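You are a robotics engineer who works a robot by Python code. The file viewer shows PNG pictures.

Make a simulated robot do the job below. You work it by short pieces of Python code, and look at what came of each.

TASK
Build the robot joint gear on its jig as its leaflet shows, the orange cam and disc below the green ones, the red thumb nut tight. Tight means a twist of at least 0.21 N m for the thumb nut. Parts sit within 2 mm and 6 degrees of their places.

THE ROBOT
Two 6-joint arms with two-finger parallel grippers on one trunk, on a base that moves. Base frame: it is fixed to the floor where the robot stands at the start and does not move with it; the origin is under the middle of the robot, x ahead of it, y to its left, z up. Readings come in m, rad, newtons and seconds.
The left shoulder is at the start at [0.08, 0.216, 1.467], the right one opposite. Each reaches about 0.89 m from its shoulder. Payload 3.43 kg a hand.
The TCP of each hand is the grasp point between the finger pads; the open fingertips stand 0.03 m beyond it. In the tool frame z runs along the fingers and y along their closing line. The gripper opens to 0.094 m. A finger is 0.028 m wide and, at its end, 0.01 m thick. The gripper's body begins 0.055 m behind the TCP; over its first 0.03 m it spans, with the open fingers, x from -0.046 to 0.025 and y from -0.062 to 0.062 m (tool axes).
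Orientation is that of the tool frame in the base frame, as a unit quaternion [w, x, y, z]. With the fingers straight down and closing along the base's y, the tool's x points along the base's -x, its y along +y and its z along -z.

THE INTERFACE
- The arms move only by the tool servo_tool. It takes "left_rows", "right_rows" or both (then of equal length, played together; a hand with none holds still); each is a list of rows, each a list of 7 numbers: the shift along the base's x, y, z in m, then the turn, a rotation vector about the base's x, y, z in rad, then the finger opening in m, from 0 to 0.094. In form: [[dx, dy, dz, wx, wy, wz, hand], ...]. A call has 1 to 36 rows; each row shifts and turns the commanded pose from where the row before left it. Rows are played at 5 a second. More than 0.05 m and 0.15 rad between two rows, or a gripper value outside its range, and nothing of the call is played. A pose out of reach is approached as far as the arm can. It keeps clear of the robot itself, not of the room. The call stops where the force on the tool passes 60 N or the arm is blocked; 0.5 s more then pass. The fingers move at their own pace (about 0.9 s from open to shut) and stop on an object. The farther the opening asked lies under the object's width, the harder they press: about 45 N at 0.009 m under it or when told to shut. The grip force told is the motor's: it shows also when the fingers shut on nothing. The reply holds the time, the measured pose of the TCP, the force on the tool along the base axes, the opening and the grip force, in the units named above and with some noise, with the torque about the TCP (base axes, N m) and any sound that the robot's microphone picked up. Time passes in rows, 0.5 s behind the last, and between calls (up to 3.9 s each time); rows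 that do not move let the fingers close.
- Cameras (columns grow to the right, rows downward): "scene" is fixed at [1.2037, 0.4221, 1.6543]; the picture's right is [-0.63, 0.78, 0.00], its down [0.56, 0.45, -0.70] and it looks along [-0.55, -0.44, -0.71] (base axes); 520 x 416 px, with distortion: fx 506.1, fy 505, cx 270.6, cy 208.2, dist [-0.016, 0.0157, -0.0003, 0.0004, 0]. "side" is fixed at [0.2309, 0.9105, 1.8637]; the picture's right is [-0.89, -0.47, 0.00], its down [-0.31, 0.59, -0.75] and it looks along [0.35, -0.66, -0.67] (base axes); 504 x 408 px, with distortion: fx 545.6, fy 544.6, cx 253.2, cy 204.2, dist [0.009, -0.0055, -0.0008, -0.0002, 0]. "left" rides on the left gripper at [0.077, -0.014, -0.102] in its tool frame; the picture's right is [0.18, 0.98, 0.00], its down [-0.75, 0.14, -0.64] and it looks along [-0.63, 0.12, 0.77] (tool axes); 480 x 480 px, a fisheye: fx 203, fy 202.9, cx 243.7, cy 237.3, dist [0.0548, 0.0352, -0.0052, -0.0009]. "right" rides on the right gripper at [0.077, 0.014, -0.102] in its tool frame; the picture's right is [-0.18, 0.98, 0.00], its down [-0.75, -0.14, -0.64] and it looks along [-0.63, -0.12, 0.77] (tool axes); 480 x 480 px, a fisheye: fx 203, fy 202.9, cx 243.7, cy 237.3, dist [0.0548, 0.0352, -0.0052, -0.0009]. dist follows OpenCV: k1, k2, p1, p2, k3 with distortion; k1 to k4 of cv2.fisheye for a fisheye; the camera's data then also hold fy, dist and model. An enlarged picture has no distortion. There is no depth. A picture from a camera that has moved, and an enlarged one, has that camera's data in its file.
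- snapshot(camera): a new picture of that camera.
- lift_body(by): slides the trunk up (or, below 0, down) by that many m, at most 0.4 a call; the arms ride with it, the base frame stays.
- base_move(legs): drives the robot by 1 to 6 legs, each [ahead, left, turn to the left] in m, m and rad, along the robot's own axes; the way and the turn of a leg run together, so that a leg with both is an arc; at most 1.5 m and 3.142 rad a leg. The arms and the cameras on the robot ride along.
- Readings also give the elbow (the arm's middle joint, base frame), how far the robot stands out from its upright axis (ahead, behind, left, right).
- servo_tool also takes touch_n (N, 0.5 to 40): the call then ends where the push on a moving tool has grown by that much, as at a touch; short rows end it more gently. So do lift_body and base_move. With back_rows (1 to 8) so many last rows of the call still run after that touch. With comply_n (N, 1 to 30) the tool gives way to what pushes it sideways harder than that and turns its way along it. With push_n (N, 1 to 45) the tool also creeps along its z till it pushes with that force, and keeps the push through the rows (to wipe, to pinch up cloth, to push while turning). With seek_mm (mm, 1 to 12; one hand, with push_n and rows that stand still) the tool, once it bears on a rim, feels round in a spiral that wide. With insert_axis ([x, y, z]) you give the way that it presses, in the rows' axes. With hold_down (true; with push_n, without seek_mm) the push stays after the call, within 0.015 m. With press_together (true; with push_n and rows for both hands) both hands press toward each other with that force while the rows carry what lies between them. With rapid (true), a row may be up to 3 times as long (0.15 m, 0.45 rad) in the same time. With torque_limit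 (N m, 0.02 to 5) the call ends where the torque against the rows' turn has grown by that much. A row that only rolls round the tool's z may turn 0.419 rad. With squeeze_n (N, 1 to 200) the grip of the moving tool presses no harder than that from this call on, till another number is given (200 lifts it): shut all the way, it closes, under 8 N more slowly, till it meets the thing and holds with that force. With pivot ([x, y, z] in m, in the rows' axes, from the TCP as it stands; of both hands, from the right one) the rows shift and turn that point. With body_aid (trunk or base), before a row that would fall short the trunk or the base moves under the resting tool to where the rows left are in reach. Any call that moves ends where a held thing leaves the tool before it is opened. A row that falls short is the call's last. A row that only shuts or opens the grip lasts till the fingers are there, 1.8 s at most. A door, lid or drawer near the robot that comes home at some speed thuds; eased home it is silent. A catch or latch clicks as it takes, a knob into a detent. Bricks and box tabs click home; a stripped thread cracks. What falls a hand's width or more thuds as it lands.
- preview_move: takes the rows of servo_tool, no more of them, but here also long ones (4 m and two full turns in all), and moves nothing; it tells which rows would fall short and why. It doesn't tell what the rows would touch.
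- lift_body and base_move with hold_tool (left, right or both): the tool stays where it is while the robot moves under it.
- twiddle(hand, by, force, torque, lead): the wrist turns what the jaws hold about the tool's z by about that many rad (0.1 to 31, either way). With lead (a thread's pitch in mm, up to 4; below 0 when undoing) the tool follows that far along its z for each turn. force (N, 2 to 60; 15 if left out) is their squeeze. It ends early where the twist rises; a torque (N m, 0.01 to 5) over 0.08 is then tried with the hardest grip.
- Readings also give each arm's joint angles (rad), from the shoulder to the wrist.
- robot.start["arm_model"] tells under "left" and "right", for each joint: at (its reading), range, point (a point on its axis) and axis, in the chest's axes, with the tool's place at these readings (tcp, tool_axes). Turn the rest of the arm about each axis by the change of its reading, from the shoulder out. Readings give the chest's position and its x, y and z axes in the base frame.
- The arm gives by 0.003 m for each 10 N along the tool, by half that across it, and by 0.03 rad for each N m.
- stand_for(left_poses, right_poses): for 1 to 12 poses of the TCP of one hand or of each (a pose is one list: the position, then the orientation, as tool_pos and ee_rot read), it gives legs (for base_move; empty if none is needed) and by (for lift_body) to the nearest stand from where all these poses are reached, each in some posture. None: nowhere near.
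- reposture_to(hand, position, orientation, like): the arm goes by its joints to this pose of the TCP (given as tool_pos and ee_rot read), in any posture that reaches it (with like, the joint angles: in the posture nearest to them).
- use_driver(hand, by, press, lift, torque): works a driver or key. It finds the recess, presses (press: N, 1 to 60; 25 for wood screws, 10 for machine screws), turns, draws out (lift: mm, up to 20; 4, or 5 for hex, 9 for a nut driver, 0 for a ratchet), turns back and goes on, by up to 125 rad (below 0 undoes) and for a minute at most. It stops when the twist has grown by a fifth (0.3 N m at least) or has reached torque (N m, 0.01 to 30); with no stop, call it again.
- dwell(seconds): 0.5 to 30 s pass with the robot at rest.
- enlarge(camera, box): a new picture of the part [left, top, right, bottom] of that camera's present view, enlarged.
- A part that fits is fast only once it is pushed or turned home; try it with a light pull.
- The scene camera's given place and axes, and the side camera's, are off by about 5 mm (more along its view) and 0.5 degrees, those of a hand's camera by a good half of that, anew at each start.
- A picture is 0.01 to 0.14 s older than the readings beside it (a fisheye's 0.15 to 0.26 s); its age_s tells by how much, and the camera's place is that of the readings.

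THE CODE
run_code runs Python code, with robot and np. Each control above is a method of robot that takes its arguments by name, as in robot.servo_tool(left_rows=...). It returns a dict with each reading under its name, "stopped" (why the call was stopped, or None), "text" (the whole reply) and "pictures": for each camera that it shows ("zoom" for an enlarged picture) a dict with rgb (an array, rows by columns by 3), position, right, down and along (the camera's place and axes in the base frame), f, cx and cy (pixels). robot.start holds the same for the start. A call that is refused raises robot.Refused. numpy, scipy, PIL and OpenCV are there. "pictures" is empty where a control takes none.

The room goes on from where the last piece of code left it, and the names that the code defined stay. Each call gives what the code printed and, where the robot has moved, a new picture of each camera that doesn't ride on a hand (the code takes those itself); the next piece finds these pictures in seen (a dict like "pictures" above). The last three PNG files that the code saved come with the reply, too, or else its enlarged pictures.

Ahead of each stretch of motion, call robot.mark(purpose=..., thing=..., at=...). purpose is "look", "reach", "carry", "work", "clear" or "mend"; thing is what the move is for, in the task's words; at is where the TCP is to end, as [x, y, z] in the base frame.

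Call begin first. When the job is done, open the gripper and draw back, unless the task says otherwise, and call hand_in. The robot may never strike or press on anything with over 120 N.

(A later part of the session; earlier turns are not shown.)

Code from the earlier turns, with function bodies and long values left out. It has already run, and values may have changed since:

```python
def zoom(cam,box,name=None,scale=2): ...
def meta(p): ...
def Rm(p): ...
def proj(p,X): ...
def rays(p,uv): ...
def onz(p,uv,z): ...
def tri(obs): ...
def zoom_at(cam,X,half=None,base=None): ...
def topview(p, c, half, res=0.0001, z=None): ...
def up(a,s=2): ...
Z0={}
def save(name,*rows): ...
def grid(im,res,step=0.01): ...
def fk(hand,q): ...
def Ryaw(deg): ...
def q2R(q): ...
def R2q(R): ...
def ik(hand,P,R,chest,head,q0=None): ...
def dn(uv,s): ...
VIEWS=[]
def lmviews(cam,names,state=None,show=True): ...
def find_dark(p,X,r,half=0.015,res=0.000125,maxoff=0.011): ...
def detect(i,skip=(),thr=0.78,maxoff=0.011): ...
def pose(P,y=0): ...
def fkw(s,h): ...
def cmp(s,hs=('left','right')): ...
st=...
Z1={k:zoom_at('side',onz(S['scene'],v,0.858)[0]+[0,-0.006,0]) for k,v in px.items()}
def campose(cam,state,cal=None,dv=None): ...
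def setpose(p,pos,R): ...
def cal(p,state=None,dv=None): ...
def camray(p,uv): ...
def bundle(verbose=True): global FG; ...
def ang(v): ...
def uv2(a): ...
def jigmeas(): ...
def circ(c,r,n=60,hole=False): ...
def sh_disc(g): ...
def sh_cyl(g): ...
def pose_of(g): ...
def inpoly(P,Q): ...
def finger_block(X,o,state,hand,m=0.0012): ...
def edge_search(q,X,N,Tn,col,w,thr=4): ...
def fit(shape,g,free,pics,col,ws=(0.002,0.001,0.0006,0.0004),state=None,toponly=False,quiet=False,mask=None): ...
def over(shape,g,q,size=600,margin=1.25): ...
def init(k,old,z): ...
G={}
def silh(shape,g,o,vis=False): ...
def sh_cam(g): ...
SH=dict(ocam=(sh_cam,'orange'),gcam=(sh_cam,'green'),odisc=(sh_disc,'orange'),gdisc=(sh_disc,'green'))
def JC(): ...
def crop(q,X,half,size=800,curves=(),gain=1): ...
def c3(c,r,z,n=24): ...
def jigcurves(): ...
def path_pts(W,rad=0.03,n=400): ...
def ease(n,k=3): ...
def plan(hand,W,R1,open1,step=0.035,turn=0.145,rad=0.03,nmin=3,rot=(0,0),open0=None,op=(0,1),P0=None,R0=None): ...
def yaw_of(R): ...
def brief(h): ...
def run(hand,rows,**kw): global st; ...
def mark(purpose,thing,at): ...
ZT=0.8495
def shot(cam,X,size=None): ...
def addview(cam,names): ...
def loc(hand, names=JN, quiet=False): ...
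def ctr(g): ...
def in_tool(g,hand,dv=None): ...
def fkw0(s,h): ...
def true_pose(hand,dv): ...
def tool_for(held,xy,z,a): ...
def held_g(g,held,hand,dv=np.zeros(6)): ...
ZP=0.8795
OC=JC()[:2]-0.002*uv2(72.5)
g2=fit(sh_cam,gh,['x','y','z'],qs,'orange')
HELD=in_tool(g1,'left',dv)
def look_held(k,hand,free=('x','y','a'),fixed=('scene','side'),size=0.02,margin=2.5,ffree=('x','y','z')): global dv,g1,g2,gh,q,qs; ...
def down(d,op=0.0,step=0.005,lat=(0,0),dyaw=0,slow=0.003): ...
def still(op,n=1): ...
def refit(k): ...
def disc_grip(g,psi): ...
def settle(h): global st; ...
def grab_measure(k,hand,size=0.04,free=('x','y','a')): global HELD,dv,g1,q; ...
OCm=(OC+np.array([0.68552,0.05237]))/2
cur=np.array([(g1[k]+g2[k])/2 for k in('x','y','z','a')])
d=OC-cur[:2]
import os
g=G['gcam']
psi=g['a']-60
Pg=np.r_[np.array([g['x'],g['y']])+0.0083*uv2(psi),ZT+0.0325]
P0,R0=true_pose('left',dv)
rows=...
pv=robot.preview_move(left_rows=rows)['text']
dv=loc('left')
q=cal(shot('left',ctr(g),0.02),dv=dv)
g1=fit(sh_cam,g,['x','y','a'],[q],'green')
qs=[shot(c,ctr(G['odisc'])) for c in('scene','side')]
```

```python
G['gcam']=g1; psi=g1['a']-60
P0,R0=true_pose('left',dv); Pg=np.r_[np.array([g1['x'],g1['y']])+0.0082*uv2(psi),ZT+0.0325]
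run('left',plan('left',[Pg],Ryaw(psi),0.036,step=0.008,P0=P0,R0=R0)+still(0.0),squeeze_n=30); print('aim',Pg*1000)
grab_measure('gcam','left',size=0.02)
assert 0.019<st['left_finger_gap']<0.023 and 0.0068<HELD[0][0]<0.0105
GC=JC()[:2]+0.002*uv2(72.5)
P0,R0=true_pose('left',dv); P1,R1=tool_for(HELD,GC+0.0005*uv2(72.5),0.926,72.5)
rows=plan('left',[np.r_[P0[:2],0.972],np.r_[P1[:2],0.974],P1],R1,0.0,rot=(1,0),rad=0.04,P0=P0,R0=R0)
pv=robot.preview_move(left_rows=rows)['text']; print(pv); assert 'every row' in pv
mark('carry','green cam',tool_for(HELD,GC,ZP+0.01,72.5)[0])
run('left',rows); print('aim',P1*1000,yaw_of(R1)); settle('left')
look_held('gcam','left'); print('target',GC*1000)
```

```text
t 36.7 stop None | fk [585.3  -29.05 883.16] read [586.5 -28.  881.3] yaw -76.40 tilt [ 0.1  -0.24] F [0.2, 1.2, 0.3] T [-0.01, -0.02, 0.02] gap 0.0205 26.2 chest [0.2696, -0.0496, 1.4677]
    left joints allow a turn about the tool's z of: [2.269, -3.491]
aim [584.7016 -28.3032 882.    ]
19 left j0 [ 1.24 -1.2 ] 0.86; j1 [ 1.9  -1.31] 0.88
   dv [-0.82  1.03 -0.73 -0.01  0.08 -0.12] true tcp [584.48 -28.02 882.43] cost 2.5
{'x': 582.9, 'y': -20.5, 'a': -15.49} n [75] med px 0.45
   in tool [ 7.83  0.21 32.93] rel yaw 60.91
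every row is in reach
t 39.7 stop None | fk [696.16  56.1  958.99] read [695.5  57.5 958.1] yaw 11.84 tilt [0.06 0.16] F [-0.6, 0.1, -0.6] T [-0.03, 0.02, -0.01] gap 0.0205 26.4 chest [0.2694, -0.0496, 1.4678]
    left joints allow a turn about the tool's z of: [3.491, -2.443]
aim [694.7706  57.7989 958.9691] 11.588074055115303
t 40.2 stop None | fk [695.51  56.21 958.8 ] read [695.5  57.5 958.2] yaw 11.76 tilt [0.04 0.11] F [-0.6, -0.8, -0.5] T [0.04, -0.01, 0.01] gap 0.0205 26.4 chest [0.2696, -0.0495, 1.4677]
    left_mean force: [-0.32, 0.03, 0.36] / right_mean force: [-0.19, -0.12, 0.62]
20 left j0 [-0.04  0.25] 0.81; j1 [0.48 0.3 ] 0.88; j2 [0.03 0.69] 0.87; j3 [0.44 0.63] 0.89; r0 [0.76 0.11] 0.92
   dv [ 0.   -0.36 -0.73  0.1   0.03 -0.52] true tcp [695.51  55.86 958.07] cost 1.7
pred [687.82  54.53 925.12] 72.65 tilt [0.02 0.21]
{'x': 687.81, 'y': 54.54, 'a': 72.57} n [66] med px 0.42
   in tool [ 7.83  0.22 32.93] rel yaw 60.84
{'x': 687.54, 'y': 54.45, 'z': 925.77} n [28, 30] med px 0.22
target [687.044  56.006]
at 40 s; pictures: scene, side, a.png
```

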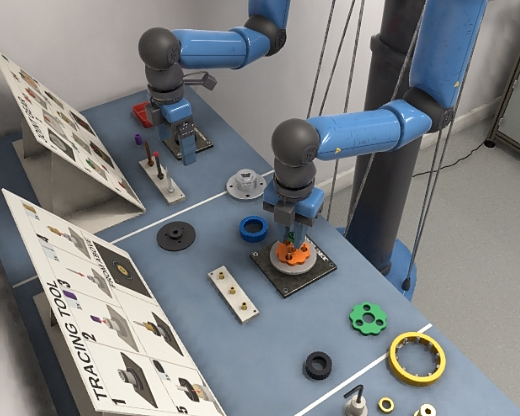

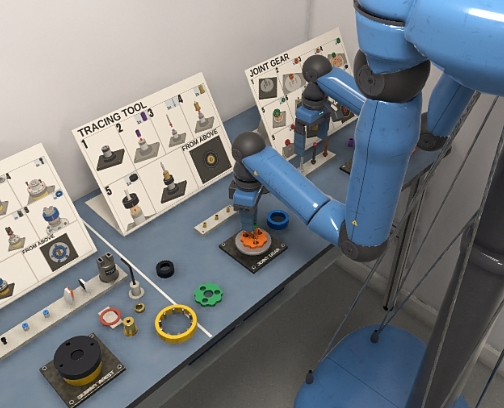

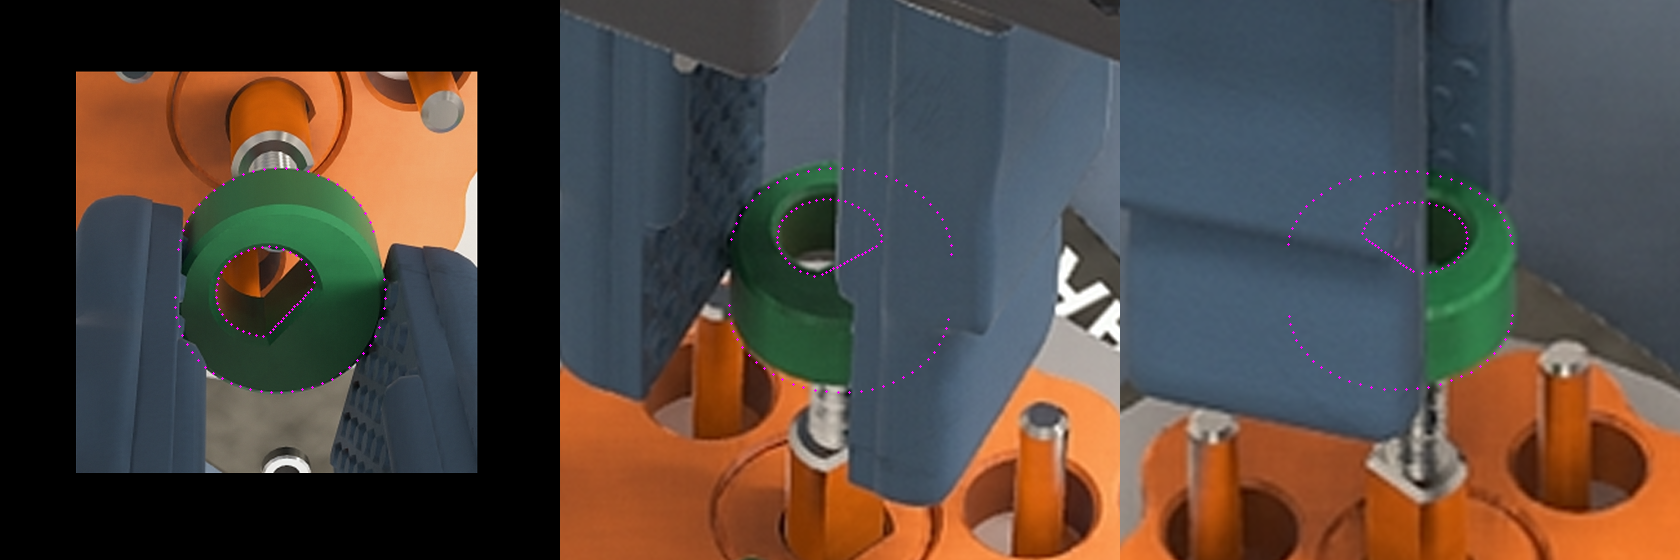

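```python
g1=fit(sh_cam,g2,['x','y','z','a'],[q]+qs,'green',ws=(0.0006,0.0004)); HELD=in_tool(g1,'left',dv)
d=GC-np.array([g1['x'],g1['y']])
run('left',[[float(d[0]),float(d[1]),-0.002,0,0,0,0.0]]+down(g1['z']-0.908-0.002,slow=0),touch_n=6); settle('left')
look_held('gcam','left'); print('target',GC*1000)
```

```text
{'x': 687.56, 'y': 54.36, 'z': 925.79, 'a': 71.68} n [65, 28, 30] med px 0.22
   in tool [ 8.12  0.1  32.26] rel yaw 59.95
t 41.6 stop None | fk [695.23  58.84 940.93] read [695.   59.8 939.6] yaw 11.70 tilt [-0.01  0.12] F [0.8, 0.2, -0.6] T [0.04, -0.01, 0.01] gap 0.0205 26.7 chest [0.2695, -0.0495, 1.4677]
    left joints allow a turn about the tool's z of: [3.491, -2.443]
t 42.1 stop None | fk [695.59  58.65 941.55] read [695.2  59.6 939.8] yaw 11.70 tilt [0.09 0.1 ] F [0.2, 1.0, 0.4] T [-0.02, 0.01, -0.01] gap 0.0205 26.9 chest [0.2696, -0.0496, 1.4677]
    left_mean force: [0.05, -0.12, -0.18] / right_mean force: [0.06, 0.28, 0.01]
21 left j0 [ 0.68 -0.48] 0.82; j1 [ 1.55 -0.57] 0.87; j2 [0.87 0.26] 0.86; j3 [1.64 0.08] 0.88; r0 [ 2.32 -0.88] 0.91
   dv [-0.73  0.33 -1.27  0.4   0.33 -0.55] true tcp [694.86  58.99 940.27] cost 3.4
pred [686.93  57.51 908.  ] 71.62 tilt [0.03 0.17]
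{'x': 686.9, 'y': 57.43, 'a': 71.23} n [56] med px 0.15
   in tool [ 8.16  0.03 32.26] rel yaw 59.56
{'x': 687.09, 'y': 57.43, 'z': 908.01} n [28, 34] med px 0.21
target [687.044  56.006]
at 42 s; pictures: scene, side, a.png
```

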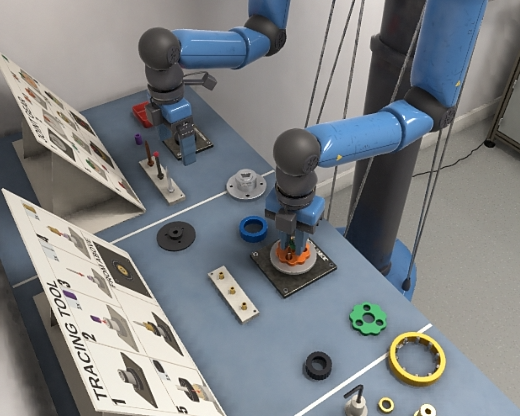

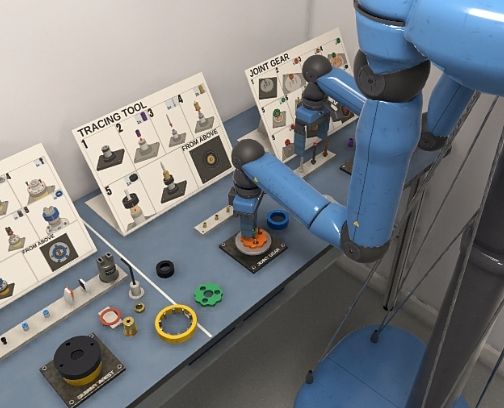

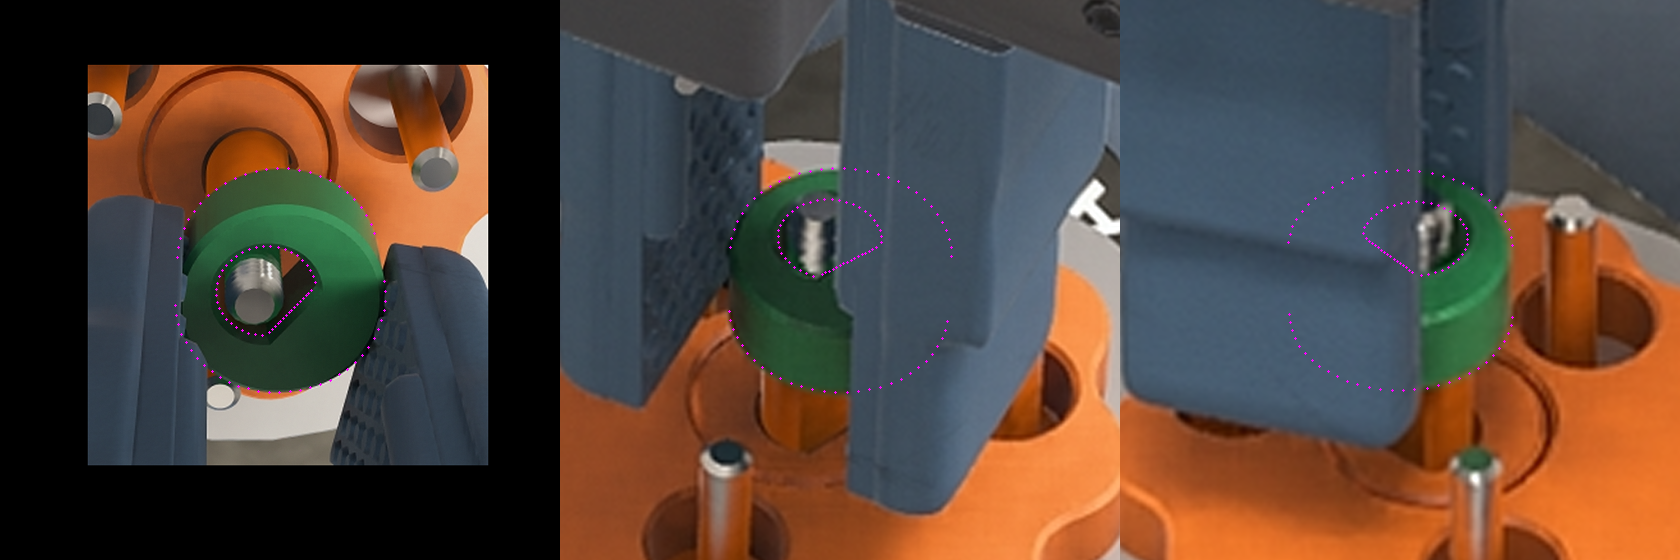

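```python
d=GC-np.array([(g1[k]+g2[k])/2 for k in 'xy'])
run('left',[[float(d[0]),float(d[1]),-0.001,0,0,float(np.radians(0.7)),0.0]]); settle('left')
look_held('gcam','left'); print('target',GC*1000)
d=GC-np.array([(g1[k]+g2[k])/2 for k in 'xy'])
if np.linalg.norm(d)<0.0006:
    run('left',down(g2['z']-(ZP+0.01)+0.001,lat=d*0.7),touch_n=7); settle('left')
    look_held('gcam','left')
```

```text
t 42.5 stop None | fk [695.17  57.4  941.05] read [695.   58.5 940.7] yaw 12.23 tilt [0.06 0.16] F [-0.8, -0.7, -0.1] T [0.01, -0.02, 0.0] gap 0.0205 26.2 chest [0.2696, -0.0496, 1.4678]
    left joints allow a turn about the tool's z of: [3.491, -2.443]
t 43.0 stop None | fk [695.06  57.2  940.95] read [694.9  58.6 940.6] yaw 12.10 tilt [0.04 0.11] F [-0.1, 0.4, 0.3] T [-0.01, 0.0, -0.02] gap 0.0205 26.7 chest [0.2696, -0.0496, 1.4677]
    left_mean force: [0.35, -0.17, 0.24] / right_mean force: [0.16, -0.43, 0.12]
22 left j0 [-0.06 -0.31] 0.82; j1 [ 0.44 -0.46] 0.88; j2 [0.22 0.15] 0.86; j3 [ 0.67 -0.07] 0.88; r0 [ 0.76 -0.79] 0.92
   dv [-0.04  0.34 -0.81 -0.07 -0.02  0.66] true tcp [695.03  57.54 940.14] cost 1.7
pred [687.09  55.99 907.87] 72.09 tilt [0.02 0.2 ]
{'x': 687.08, 'y': 56.0, 'a': 72.33} n [67] med px 0.14
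   in tool [ 8.13  0.1  32.26] rel yaw 60.19
{'x': 687.13, 'y': 55.99, 'z': 907.71} n [30, 31] med px 0.25
target [687.044  56.006]
t 44.5 stop None | fk [695.43  57.88 922.56] read [695.   58.5 922.2] yaw 12.22 tilt [0.07 0.17] F [0.7, 0.3, 2.3] T [-0.01, -0.03, 0.0] gap 0.0205 26.4 chest [0.2696, -0.0491, 1.4676]
    left joints allow a turn about the tool's z of: [3.491, -2.443]
t 45.0 stop None | fk [695.37  57.93 922.56] read [695.   58.4 922.2] yaw 12.22 tilt [0.07 0.17] F [0.9, 0.9, 3.6] T [0.01, -0.01, -0.02] gap 0.0205 26.7 chest [0.2696, -0.0491, 1.4676]
    left_mean force: [-0.2, 0.56, 3.74] / right_mean force: [0.07, 0.25, -0.15]
23 left j0 [0.79 0.44] 0.82; j1 [1.29 0.48] 0.88; j2 [0.84 0.95] 0.85; j3 [1.32 0.83] 0.88
   dv [-0.8  -0.55 -0.66  0.    0.04 -0.55] true tcp [694.57  57.38 921.9 ] cost 2.2
pred [686.65  55.86 889.62] 72.14 tilt [0.08 0.17]
{'x': 686.63, 'y': 55.79, 'a': 57.24} n [44] med px 0.23
   in tool [ 8.16  0.03 32.26] rel yaw 45.05
{'x': 686.9, 'y': 55.8, 'z': 889.48} n [6, 22] med px 0.22
at 45 s; pictures: scene, side, a.png
```

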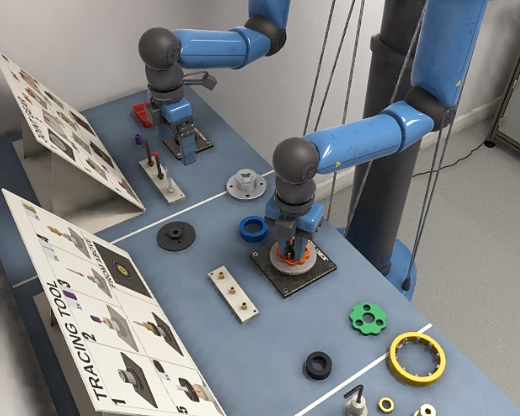

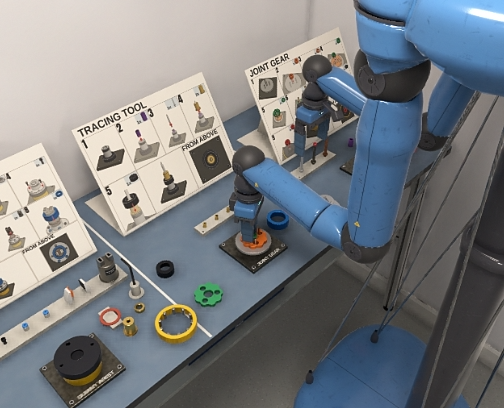

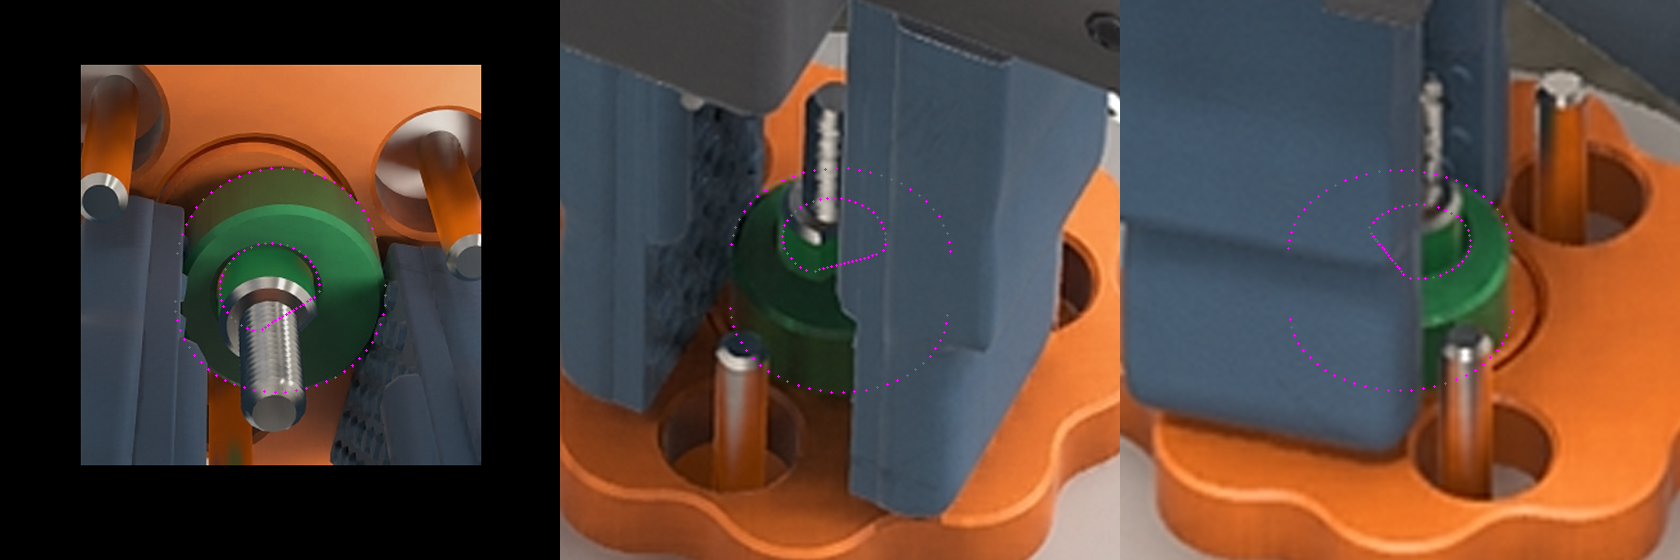

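```python
G['gcam'].update(x=GC[0],y=GC[1],z=ZP+0.01,a=72.5)
refit('gdisc'); g=G['gdisc']; g['a']+=120; psi=g['a']+10
Pg=np.r_[disc_grip(g,psi),ZT+0.033]
P0,R0=true_pose('left',dv)
rows=plan('left',[np.r_[P0[:2],0.98],np.r_[Pg[:2],0.955],Pg+[0,0,0.016]],Ryaw(psi),0.080,rot=(3,1),rad=0.03,P0=P0,R0=R0,open0=0.03,op=(0.25,0.7),step=0.032)
print((P0+np.cumsum(np.array(rows)[:,:3],0)).round(3)[:5],len(rows)); pv=robot.preview_move(left_rows=rows)['text']; print(pv); assert 'every row' in pv
mark('clear','green cam',P0+[0,0,0.05]); run('left',still(0.030))
mark('reach','green disc',Pg); run('left',rows); settle('left'); print('aim',(Pg+[0,0,0.016])*1000,psi)
dv=loc('left')
q=cal(shot('left',ctr(g),0.04),dv=dv); g1=fit(sh_disc,g,['x','y','z','a'],[q],'green')
qs=[shot(c,ctr(G['odisc'])) for c in('scene','side')]; fit(sh_disc,G['odisc'],['x','y','a'],qs[:1],'orange'); gc=fit(sh_cam,G['gcam'],['x','y'],qs[:1],'green')
save('a.png',[over(sh_disc,g1,q,480,1.5),over(sh_cam,G['gcam'],qs[0],480,3.5),over(sh_cam,G['gcam'],qs[1],480,3.5)])
```

```text
{'x': 707.15, 'y': 241.34, 'z': 849.29, 'a': -140.23} n [304, 305] med px 0.01
width 66.66749397819514
[[0.695 0.057 0.932]
 [0.695 0.057 0.953]
 [0.696 0.074 0.976]
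 [0.698 0.104 0.974]
 [0.7   0.135 0.969]] 11
every row is in reach
t 45.8 stop None | fk [695.87  57.96 920.77] read [695.   58.3 920.9] yaw 12.22 tilt [0.04 0.17] F [0.6, 0.1, 0.4] T [0.01, -0.02, 0.02] gap 0.0297 0.1 chest [0.2703, -0.049, 1.467]
    left_mean force: [-0.52, 0.36, 2.04] / right_mean force: [-0.14, -0.25, -0.07] / left joints allow a turn about the tool's z of: [3.491, -2.443]
t 48.4 stop None | fk [706.68 241.49 896.23] read [706.8 242.9 896. ] yaw -9.96 tilt [-0.06 -0.32] F [-0.1, -0.2, -0.3] T [0.03, 0.05, 0.02] gap 0.0798 0.0 chest [0.2699, -0.049, 1.4671]
    left joints allow a turn about the tool's z of: [2.443, -3.491]
t 48.9 stop None | fk [706.42 240.71 896.41] read [706.6 242.3 895.4] yaw -9.96 tilt [-0.02 -0.3 ] F [-0.7, 0.5, 1.4] T [0.0, 0.02, -0.01] gap 0.0798 0.1 chest [0.27, -0.049, 1.467]
    left_mean force: [-0.01, -0.12, 0.06] / right_mean force: [-0.52, -0.08, -0.01]
aim [707.0132 240.6001 898.5   ] -10.232647673741127
24 left j1 [8.02 9.89] 0.00; j2 [ 0.15 -0.32] 0.87; r0 [-0.08 -0.97] 0.80
   dv [-0.24  0.51  0.07  0.38  0.36  1.43] true tcp [706.18 241.22 896.48] cost 3.2
{'x': 707.02, 'y': 241.41, 'z': 849.54, 'a': -20.2} n [293] med px 0.12
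{'x': 685.42, 'y': 52.31, 'a': 12.72} n [265] med px 0.23
{'x': 686.91, 'y': 55.96} n [76] med px 0.23
at 49 s; pictures: scene, side, a.png
```

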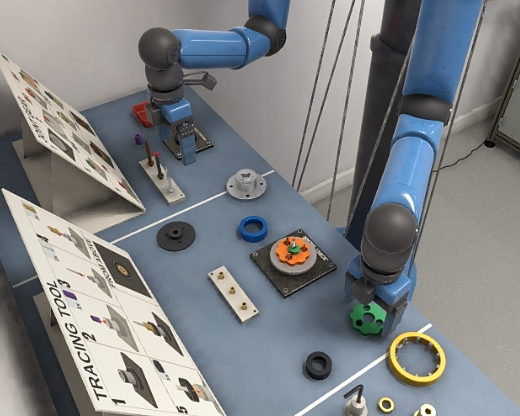

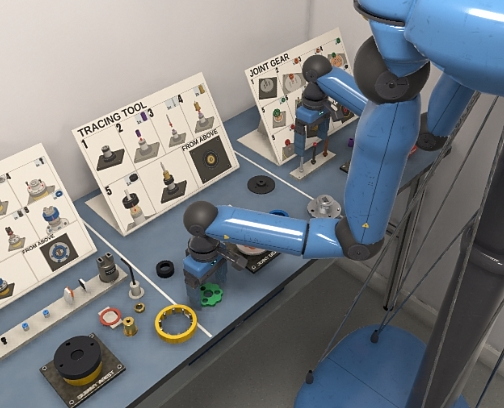

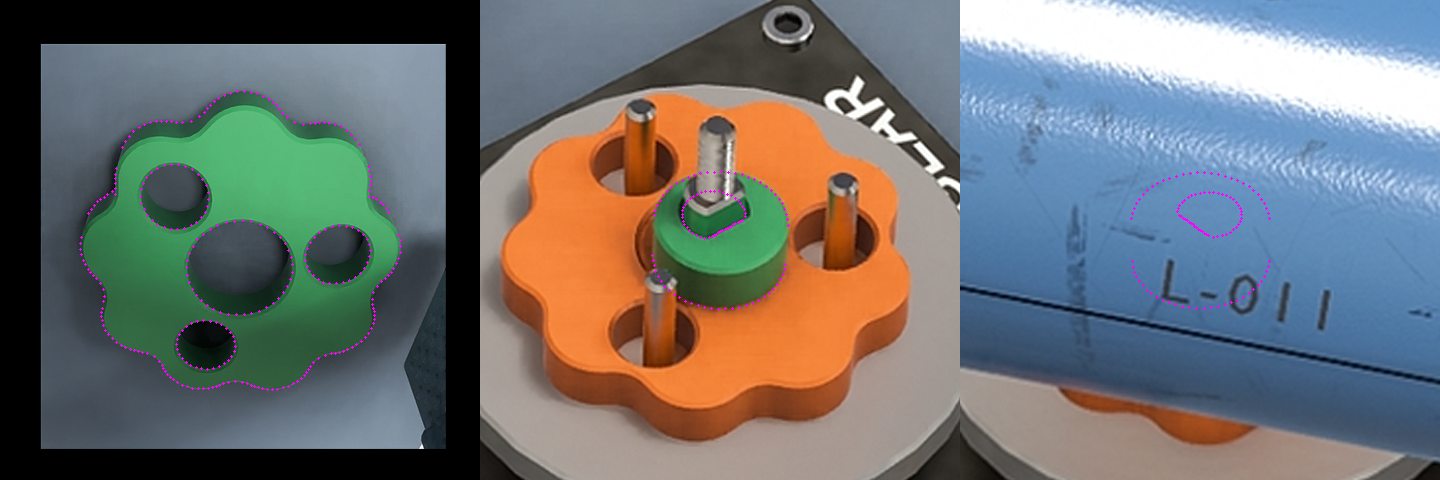

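```python
G['gdisc']=g1
P0,R0=true_pose('left',dv); Pg=np.r_[disc_grip(g1,psi),ZT+0.0333]
run('left',plan('left',[Pg],Ryaw(psi),0.080,step=0.008,P0=P0,R0=R0)+still(0.0),squeeze_n=30); print('aim',Pg*1000)
grab_measure('gdisc','left',free=('x','y','z','a'))
assert 0.06<st['left_finger_gap']<0.068
P0,R0=true_pose('left',dv); P1,R1=tool_for(HELD,GC,0.927,12.5)
rows=plan('left',[np.r_[P0[:2],0.96],np.r_[P1[:2],0.982],P1],R1,0.0,rot=(1,1),rad=0.04,P0=P0,R0=R0,step=0.03)
pv=robot.preview_move(left_rows=rows)['text']; print(pv); assert 'every row' in pv
mark('carry','green disc',tool_for(HELD,GC,ZP+0.01,12.5)[0])
run('left',rows); print('aim',P1*1000,yaw_of(R1)); settle('left')
look_held('gdisc','left',free=('x','y','z','a'),size=0.04,margin=1.4,ffree=('x','y','z','a','tx','ty')); print('target',GC*1000)
```

```text
width 66.66199256733742
t 51.0 stop None | fk [707.65 241.68 883.49] read [707.1 241.  883.1] yaw -10.36 tilt [-0.11  0.39] F [-1.3, 0.6, 1.0] T [-0.03, -0.03, 0.01] gap 0.0653 25.9 chest [0.2698, -0.049, 1.4671]
    left joints allow a turn about the tool's z of: [2.443, -3.491]
aim [706.8895 240.6724 882.8   ]
25 left j2 [0.06 0.3 ] 0.87; r0 [0.21 0.12] 0.77
   dv [-0.08 -0.16  0.14 -0.03  0.01  0.  ] true tcp [707.57 241.51 883.63] cost 0.1
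{'x': 706.99, 'y': 242.5, 'z': 849.86, 'a': -20.17} n [265] med px 0.13
   in tool [ 0.65  0.66 33.78] rel yaw -9.82
every row is in reach
t 53.7 stop None | fk [688.61  54.37 961.81] read [688.1  54.9 961.3] yaw 22.22 tilt [0.07 0.37] F [-1.3, -0.9, 0.0] T [0.0, 0.0, 0.0] gap 0.0652 25.2 chest [0.27, -0.0487, 1.4671]
    left joints allow a turn about the tool's z of: [3.665, -2.269]
aim [688.0689  55.4875 960.7706] 22.315386978963573
t 54.2 stop None | fk [688.71  54.17 961.65] read [688.3  54.8 961.3] yaw 22.11 tilt [0.06 0.38] F [0.3, 0.0, 0.2] T [0.02, 0.02, 0.02] gap 0.0652 25.5 chest [0.2702, -0.049, 1.467]
    left_mean force: [0.2, 0.33, -0.01] / right_mean force: [-0.05, -0.16, 0.17]
26 left j0 [0.99 0.77] 0.79; j1 [0.94 0.85] 0.89; j2 [0.99 0.8 ] 0.87; j3 [2.36 2.61] 0.60; r0 [0.84 0.83] 0.93
   dv [-0.98 -0.78  0.08 -0.25 -0.02  0.04] true tcp [687.73  53.4  961.73] cost 1.8
pred [686.92  53.98 927.96] 12.3 tilt [ 0.1  -0.36]
{'x': 687.05, 'y': 53.92, 'z': 927.78, 'a': 12.32} n [265] med px 0.13
   in tool [ 0.54  0.55 33.96] rel yaw -9.80
{'x': 687.31, 'y': 54.06, 'z': 927.93, 'a': 12.25, 'tx': 0.19, 'ty': -0.21} n [222, 118] med px 0.24
target [687.044  56.006]
at 54 s; pictures: scene, side, a.png
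```

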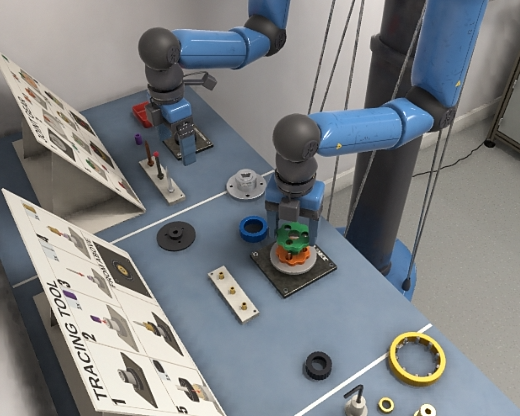

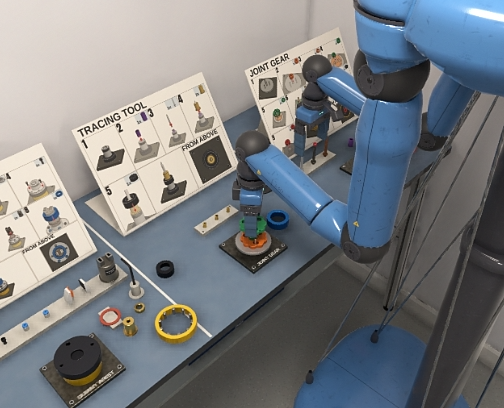

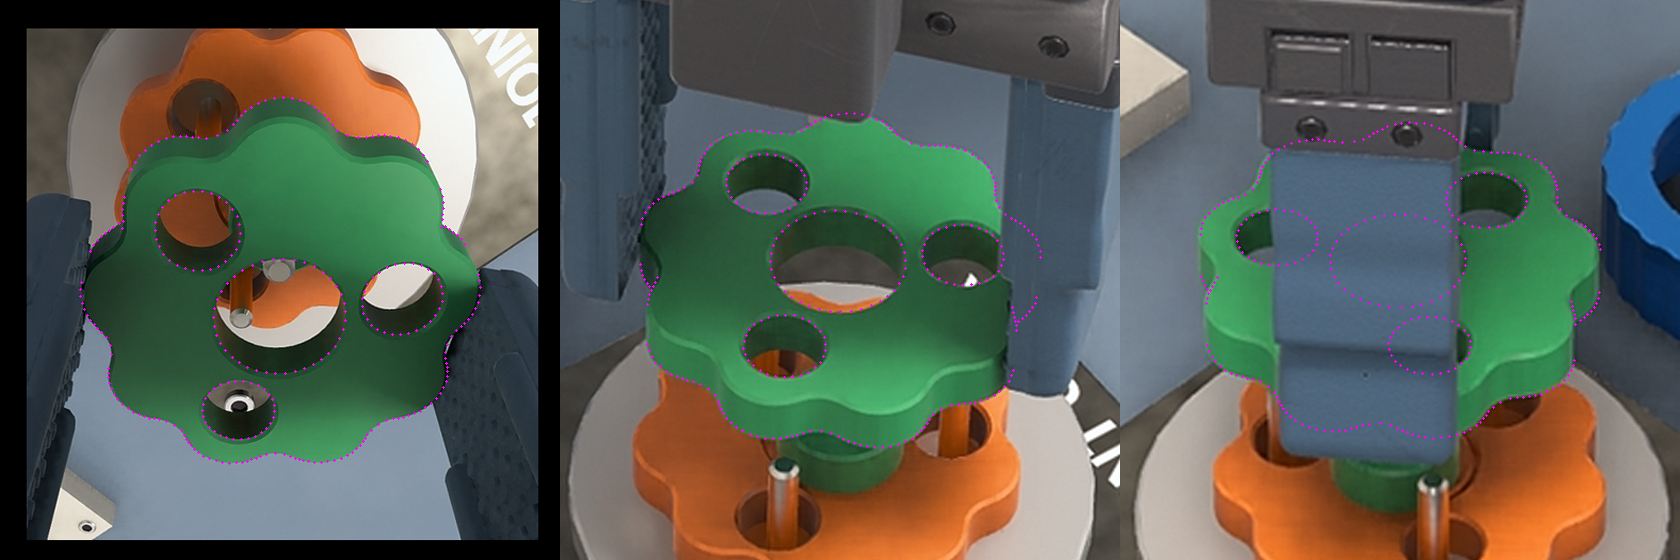

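```python
def curpose(): return np.array([(g1[k]+g2[k])/2 for k in('x','y','z','a')])
def lookd(k): look_held(k,'left',free=('x','y','z','a'),size=0.04,margin=1.4,ffree=('x','y','z','a','tx','ty'))
cur=curpose(); d=GC-cur[:2]
run('left',down(cur[2]-0.9025,lat=d*0.75,dyaw=12.5-cur[3],slow=0),touch_n=6); settle('left'); lookd('gdisc')
cur=curpose(); d=GC-cur[:2]; print('err',d*1000)
if np.linalg.norm(d)<0.0012 and st['stopped'] is None:
    run('left',[[float(d[0]),float(d[1]),-0.001,0,0,float(np.radians(12.5-cur[3])),0.0]]+down(cur[2]-0.001-(ZP+0.01)+0.0006,step=0.004),touch_n=7); settle('left'); lookd('gdisc')
    print('err',(GC-curpose()[:2])*1000)
```

```text
t 55.9 stop None | fk [688.55  56.43 935.52] read [688.1  56.9 935.7] yaw 22.65 tilt [0.01 0.41] F [0.5, 0.0, -0.1] T [0.01, -0.04, -0.01] gap 0.0652 25.3 chest [0.27, -0.049, 1.4671]
    left joints allow a turn about the tool's z of: [3.665, -2.269]
t 56.4 stop None | fk [689.61  56.13 935.98] read [688.7  56.2 934.9] yaw 22.59 tilt [0.12 0.38] F [0.0, 0.0, -0.2] T [-0.01, 0.04, -0.04] gap 0.0652 25.2 chest [0.2701, -0.049, 1.467]
    left_mean force: [-0.02, -0.14, -0.48] / right_mean force: [0.11, 0.39, -0.21]
27 left j0 [1.27 0.42] 0.81; j1 [1.65 0.37] 0.88; j2 [1.37 0.81] 0.86; j3 [2.29 0.55] 0.58; r0 [2.09 0.19] 0.92
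   dv [-1.27 -0.42 -0.64  0.07  0.3  -0.18] true tcp [688.34  55.71 935.34] cost 2.5
pred [687.55  56.29 901.57] 12.77 tilt [ 0.12 -0.4 ]
{'x': 687.69, 'y': 56.23, 'z': 901.4, 'a': 12.76} n [254] med px 0.15
   in tool [ 0.55  0.55 33.94] rel yaw -9.82
{'x': 687.82, 'y': 56.41, 'z': 901.59, 'a': 12.74, 'tx': 0.12, 'ty': -0.12} n [217, 120] med px 0.24
err [-0.7087 -0.3121]
t 57.9 stop None | fk [687.03  56.68 923.92] read [689.1  56.8 923.9] yaw 22.04 tilt [-0.06  0.32] F [0.0, -0.2, 2.1] T [0.01, 0.06, -0.02] gap 0.0652 25.9 chest [0.2679, -0.0482, 1.4675]
    left joints allow a turn about the tool's z of: [3.665, -2.269]
t 58.4 stop None | fk [686.85  57.37 923.88] read [689.1  56.8 923.9] yaw 22.16 tilt [-0.18  0.35] F [-1.2, -0.3, 3.1] T [0.02, 0.07, 0.01] gap 0.0652 25.2 chest [0.268, -0.0482, 1.4675]
    left_mean force: [-0.28, 0.27, 2.27] / right_mean force: [0.72, -0.07, 0.12]
28 left j0 [-1.4   1.67] 0.82; j1 [-1.02  1.85] 0.88; j2 [-1.39  2.14] 0.86; j3 [-1.05  2.07] 0.89; r0 [-0.92  1.82] 0.93
   dv [ 1.35 -1.78 -0.44 -0.35 -0.3  -0.86] true tcp [688.21  55.59 923.45] cost 7.2
pred [687.27  56.15 889.67] 12.29 tilt [ 0.07 -0.14]
{'x': 687.35, 'y': 56.11, 'z': 889.63, 'a': 12.33} n [249] med px 0.14
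   in tool [ 0.59  0.59 33.82] rel yaw -9.78
{'x': 687.44, 'y': 56.25, 'z': 889.48, 'a': 12.21, 'tx': 0.1, 'ty': 0.06} n [181, 106] med px 0.03
err [-0.3507 -0.1734]
at 58 s; pictures: scene, side, a.png
```

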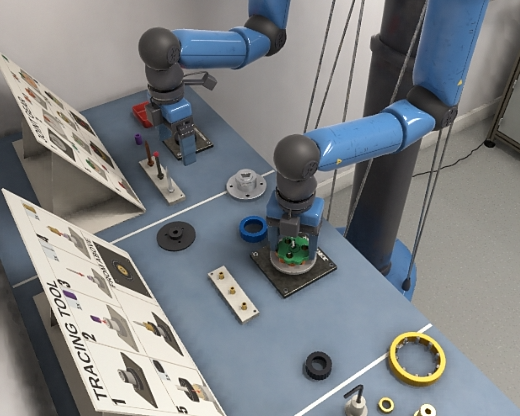

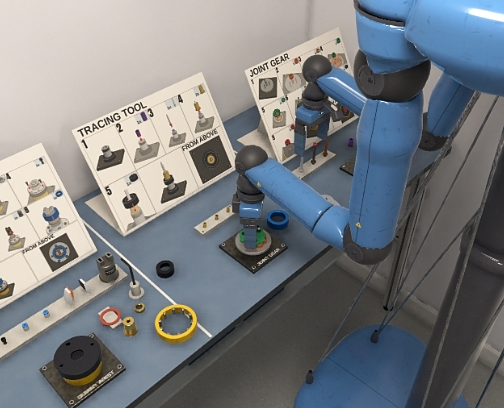

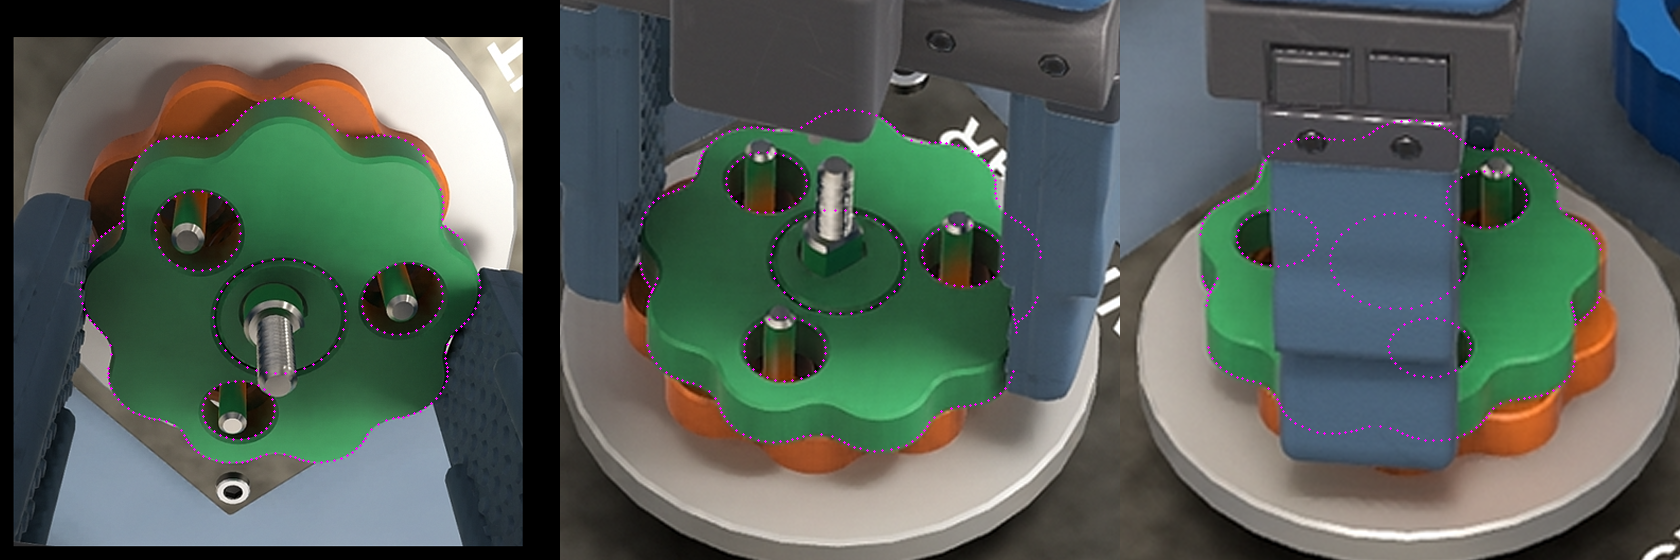

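```python
G['gdisc']=dict(g1,tx=0,ty=0); dv_gd=dv
def sh_tube(g): return [circ((0,0),g['r'],g.get('n',48))+(False,),circ((0,0),g['rh'],g.get('n',48)*2//3,True)+(True,)]
A=cal(Z0['rack']); B=cal(Z1['rack']); tiles=[]
for i,uv in enumerate([(391,183),(523,360),(663,547)]):
    p=onz(A,dn(uv,2),0.871)[0]; k='s%d'%i; SH[k]=(sh_tube,'yellow')
    g=dict(x=p[0],y=p[1],z=0.851,a=0,h=0.02,r=0.0045,rh=0.00275,c=0.0005)
    g=fit(sh_tube,g,['x','y','z'],[A,B],'yellow',toponly=True,ws=(0.0012,0.0008,0.0005)); G[k]=g
    fit(sh_tube,g,['x','y','z','r','rh'],[A,B],'yellow',toponly=True,ws=(0.0005,))
    tiles+=[over(sh_tube,g,x,300,1.3) for x in(A,B)]
save('a.png',tiles)
A=cal(Z0['ring']); B=cal(Z1['ring'])
pins=onz(A,dn(np.array([(346,928),(481,917),(611,981),(694,1097),(692,1224),(603,1309),(463,1320),(326,1251),(250,1131),(260,1007)])-[0,751],1.8),0.8695)
c=pins.mean(0); print('ring pins',c*1000,(np.linalg.norm(pins-c,axis=1)*1000).round(1),np.round([ang(p-c)%36 for p in pins],1))
g=dict(x=c[0],y=c[1],z=ZT,a=0,h=0.02,r=0.0457,rh=0.0376,c=0.0006,n=150)
g=fit(sh_tube,g,['x','y','z','h','r','rh'],[A,B],'yellow'); G['ring']=g
t=[over(sh_tube,g,x,600,1.1) for x in(A,B)]
A=cal(Z0['cover']); B=cal(Z1['cover'])
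save('b.png',t,[crop(x,[0.783,-0.18,0.857],0.046,600,gain=2) for x in(A,B)])
```

```text
{'x': 807.56, 'y': -28.08, 'z': 853.18} n [56, 56] med px 0.31
{'x': 807.55, 'y': -28.15, 'z': 853.2, 'r': 4.35, 'rh': 2.65} n [56, 56] med px 0.25
{'x': 820.27, 'y': 11.87, 'z': 853.06} n [56, 56] med px 0.26
{'x': 820.26, 'y': 11.86, 'z': 853.14, 'r': 4.4, 'rh': 2.71} n [56, 56] med px 0.28
{'x': 832.92, 'y': 52.1, 'z': 853.14} n [57, 56] med px 0.21
{'x': 832.91, 'y': 52.09, 'z': 853.2, 'r': 4.4, 'rh': 2.69} n [57, 56] med px 0.22
ring pins [726.8751 347.5712 869.5   ] [35.6 35.8 35.7 35.9 35.8 35.5 35.6 35.9 35.8 35.6] [25.6 25.1 25.3 25.2 25.1 25.3 25.2 25.1 25.5 25.1]
{'x': 726.23, 'y': 347.65, 'z': 849.49, 'h': 19.55, 'r': 46.04, 'rh': 37.55} n [244, 245] med px 0.02
at 58 s; pictures: a.png, b.png
```

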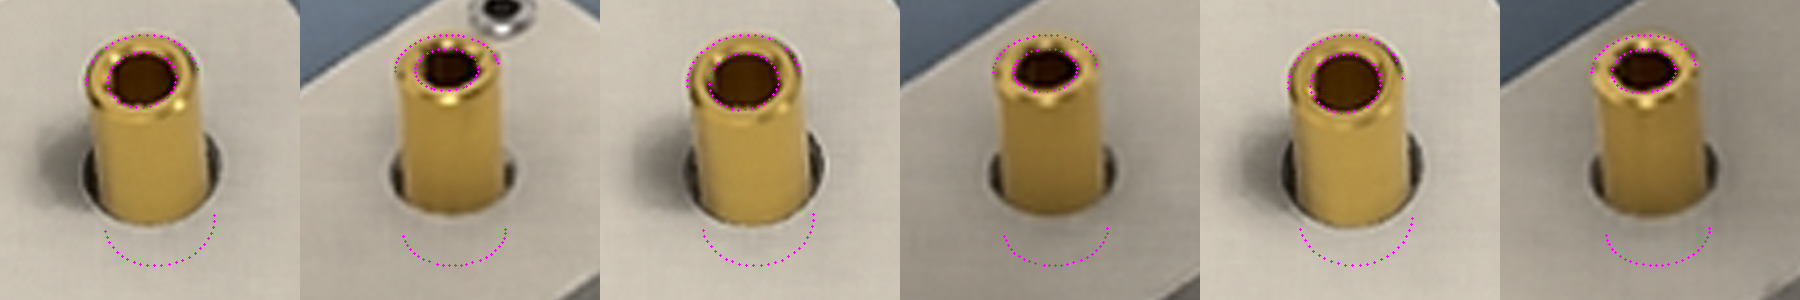

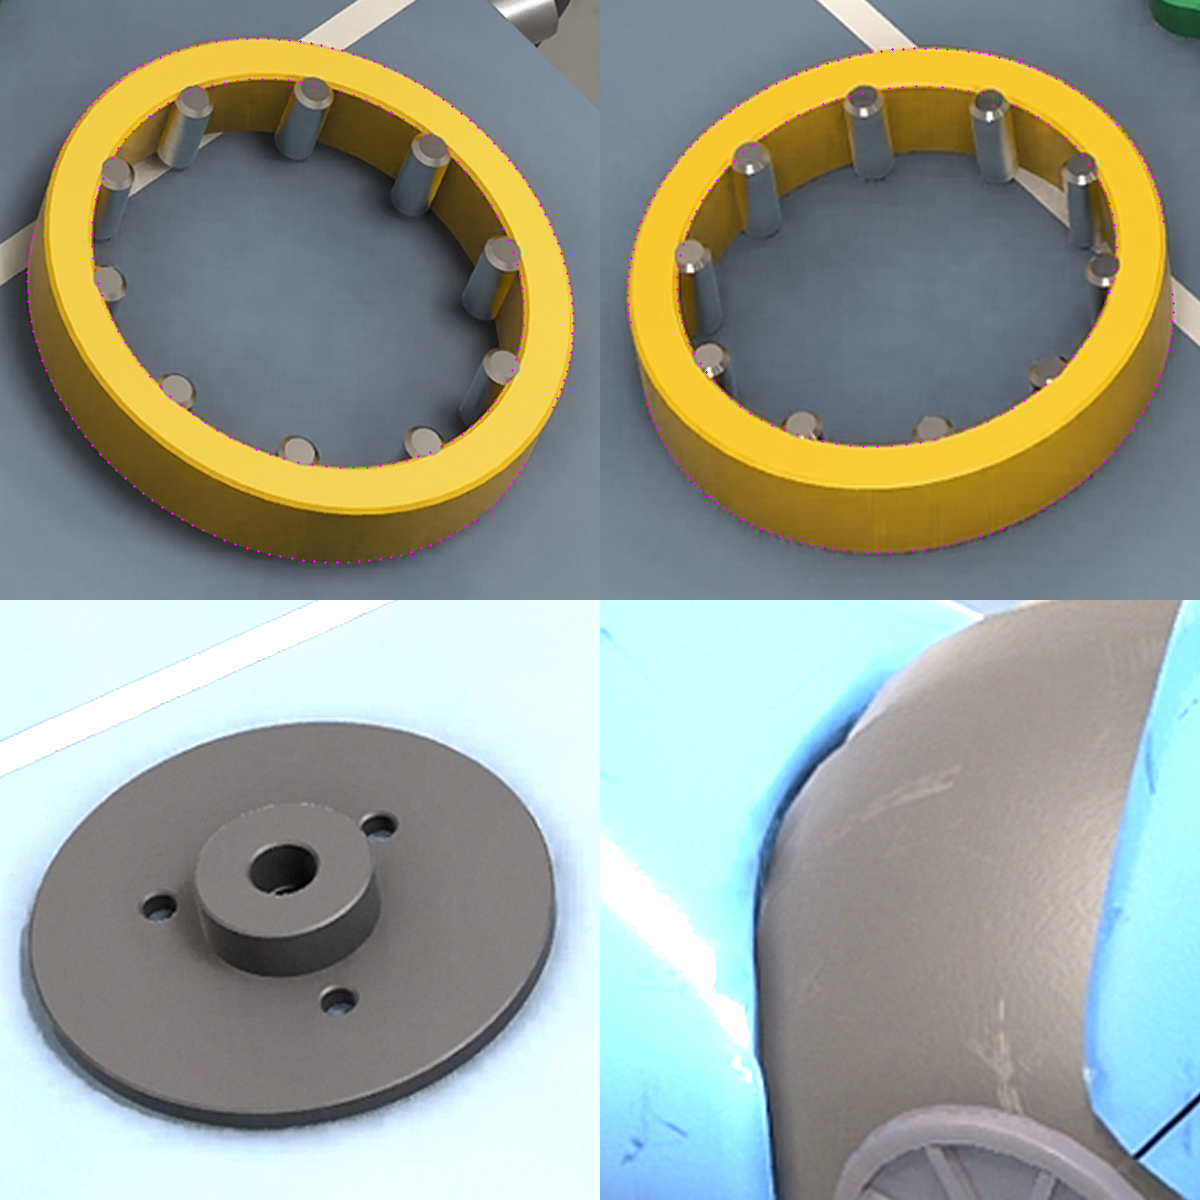

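```python
for i in range(3): G['s%d'%i].update(r=0.00442,rh=0.0027,h=0.0196,z=0.8536)
def leave_and_reach(hand,thing0,open_rel,thing1,Pg,psi,opn,zup=0.975,zin=None,hover=0.016,rot=(3,1)):
    global dv
    P0,R0=true_pose(hand,dv)
    rows=plan(hand,[np.r_[P0[:2],zup],np.r_[Pg[:2],zin or Pg[2]+0.06],Pg+[0,0,hover]],Ryaw(psi),opn,rot=rot,rad=0.025,P0=P0,R0=R0,open0=open_rel,op=(0.25,0.6),step=0.03)
    pv=robot.preview_move(**{hand+'_rows':rows})['text']; assert 'every row' in pv,pv
    mark('clear',thing0,P0+[0,0,0.04])
    if abs(st[hand+'_finger_gap']-open_rel)>0.002: run(hand,still(open_rel))
    mark('reach',thing1,Pg); run(hand,rows); settle(hand); print('aim',(Pg+[0,0,hover])*1000,psi)
    dv=loc(hand)
def sleeve_Pg(g,psi,off): return np.r_[np.array([g['x'],g['y']])+off*uv2(psi),0.8732-0.006+0.0307]
def see_sleeve(k):
    global q,g1
    q=cal(shot('left',ctr(G[k]),0.02),dv=dv); g1=fit(sh_tube,G[k],['x','y'],[q],'yellow',toponly=True,ws=(0.0012,0.0008,0.0004))
    qs=[shot(c,ctr(G['gdisc'])) for c in('scene','side')]; fit(sh_disc,G['gdisc'],['x','y','a'],qs[:1],'green')
    save('a.png',[over(sh_tube,g1,q,480,2)]+[crop(x,ctr(G['gdisc']),0.04,480) for x in qs])
psi=12.5; off=0.006; k='s2'
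leave_and_reach('left','green disc',0.076,'first brass sleeve',sleeve_Pg(G[k],psi,off),psi,0.02)
see_sleeve(k)
```

```text
t 59.2 stop None | fk [687.02  56.77 922.39] read [688.9  56.1 920.9] yaw 22.04 tilt [-0.19  0.36] F [-0.2, 0.2, -1.1] T [-0.01, -0.01, -0.02] gap 0.0762 0.1 chest [0.2684, -0.0482, 1.4674]
    left_mean force: [0.14, 0.1, 0.98] / right_mean force: [0.08, -0.13, 0.01] / left joints allow a turn about the tool's z of: [3.665, -2.269]
t 61.7 stop None | fk [837.14  54.5  912.93] read [839.7  54.7 911.7] yaw 12.58 tilt [-0.07 -0.09] F [0.5, 1.0, -0.4] T [-0.02, 0.0, -0.02] gap 0.028 0.1 chest [0.2681, -0.0483, 1.4675]
    left joints allow a turn about the tool's z of: [3.316, -2.443]
t 62.2 stop None | fk [837.24  54.48 914.38] read [839.6  53.5 913.8] yaw 12.59 tilt [ 0.07 -0.01] F [0.3, -0.7, 0.0] T [0.03, 0.02, -0.01] gap 0.022 0.0 chest [0.2681, -0.0482, 1.4675]
    left_mean force: [-0.1, -0.01, 0.05] / right_mean force: [0.19, 0.38, -0.1]
aim [838.7811  53.4008 913.9   ] 12.5
29 left j3 [-1.5   2.04] 0.91; r0 [-1.36  1.58] 0.89
   dv [ 1.44 -1.75 -0.46 -0.19 -0.17  0.24] true tcp [838.68  52.73 913.92] cost 5.6
{'x': 832.71, 'y': 52.09} n [51] med px 0.84
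{'x': 687.56, 'y': 56.3, 'a': 12.31} n [256] med px 0.00
at 62 s; pictures: scene, side, a.png
```

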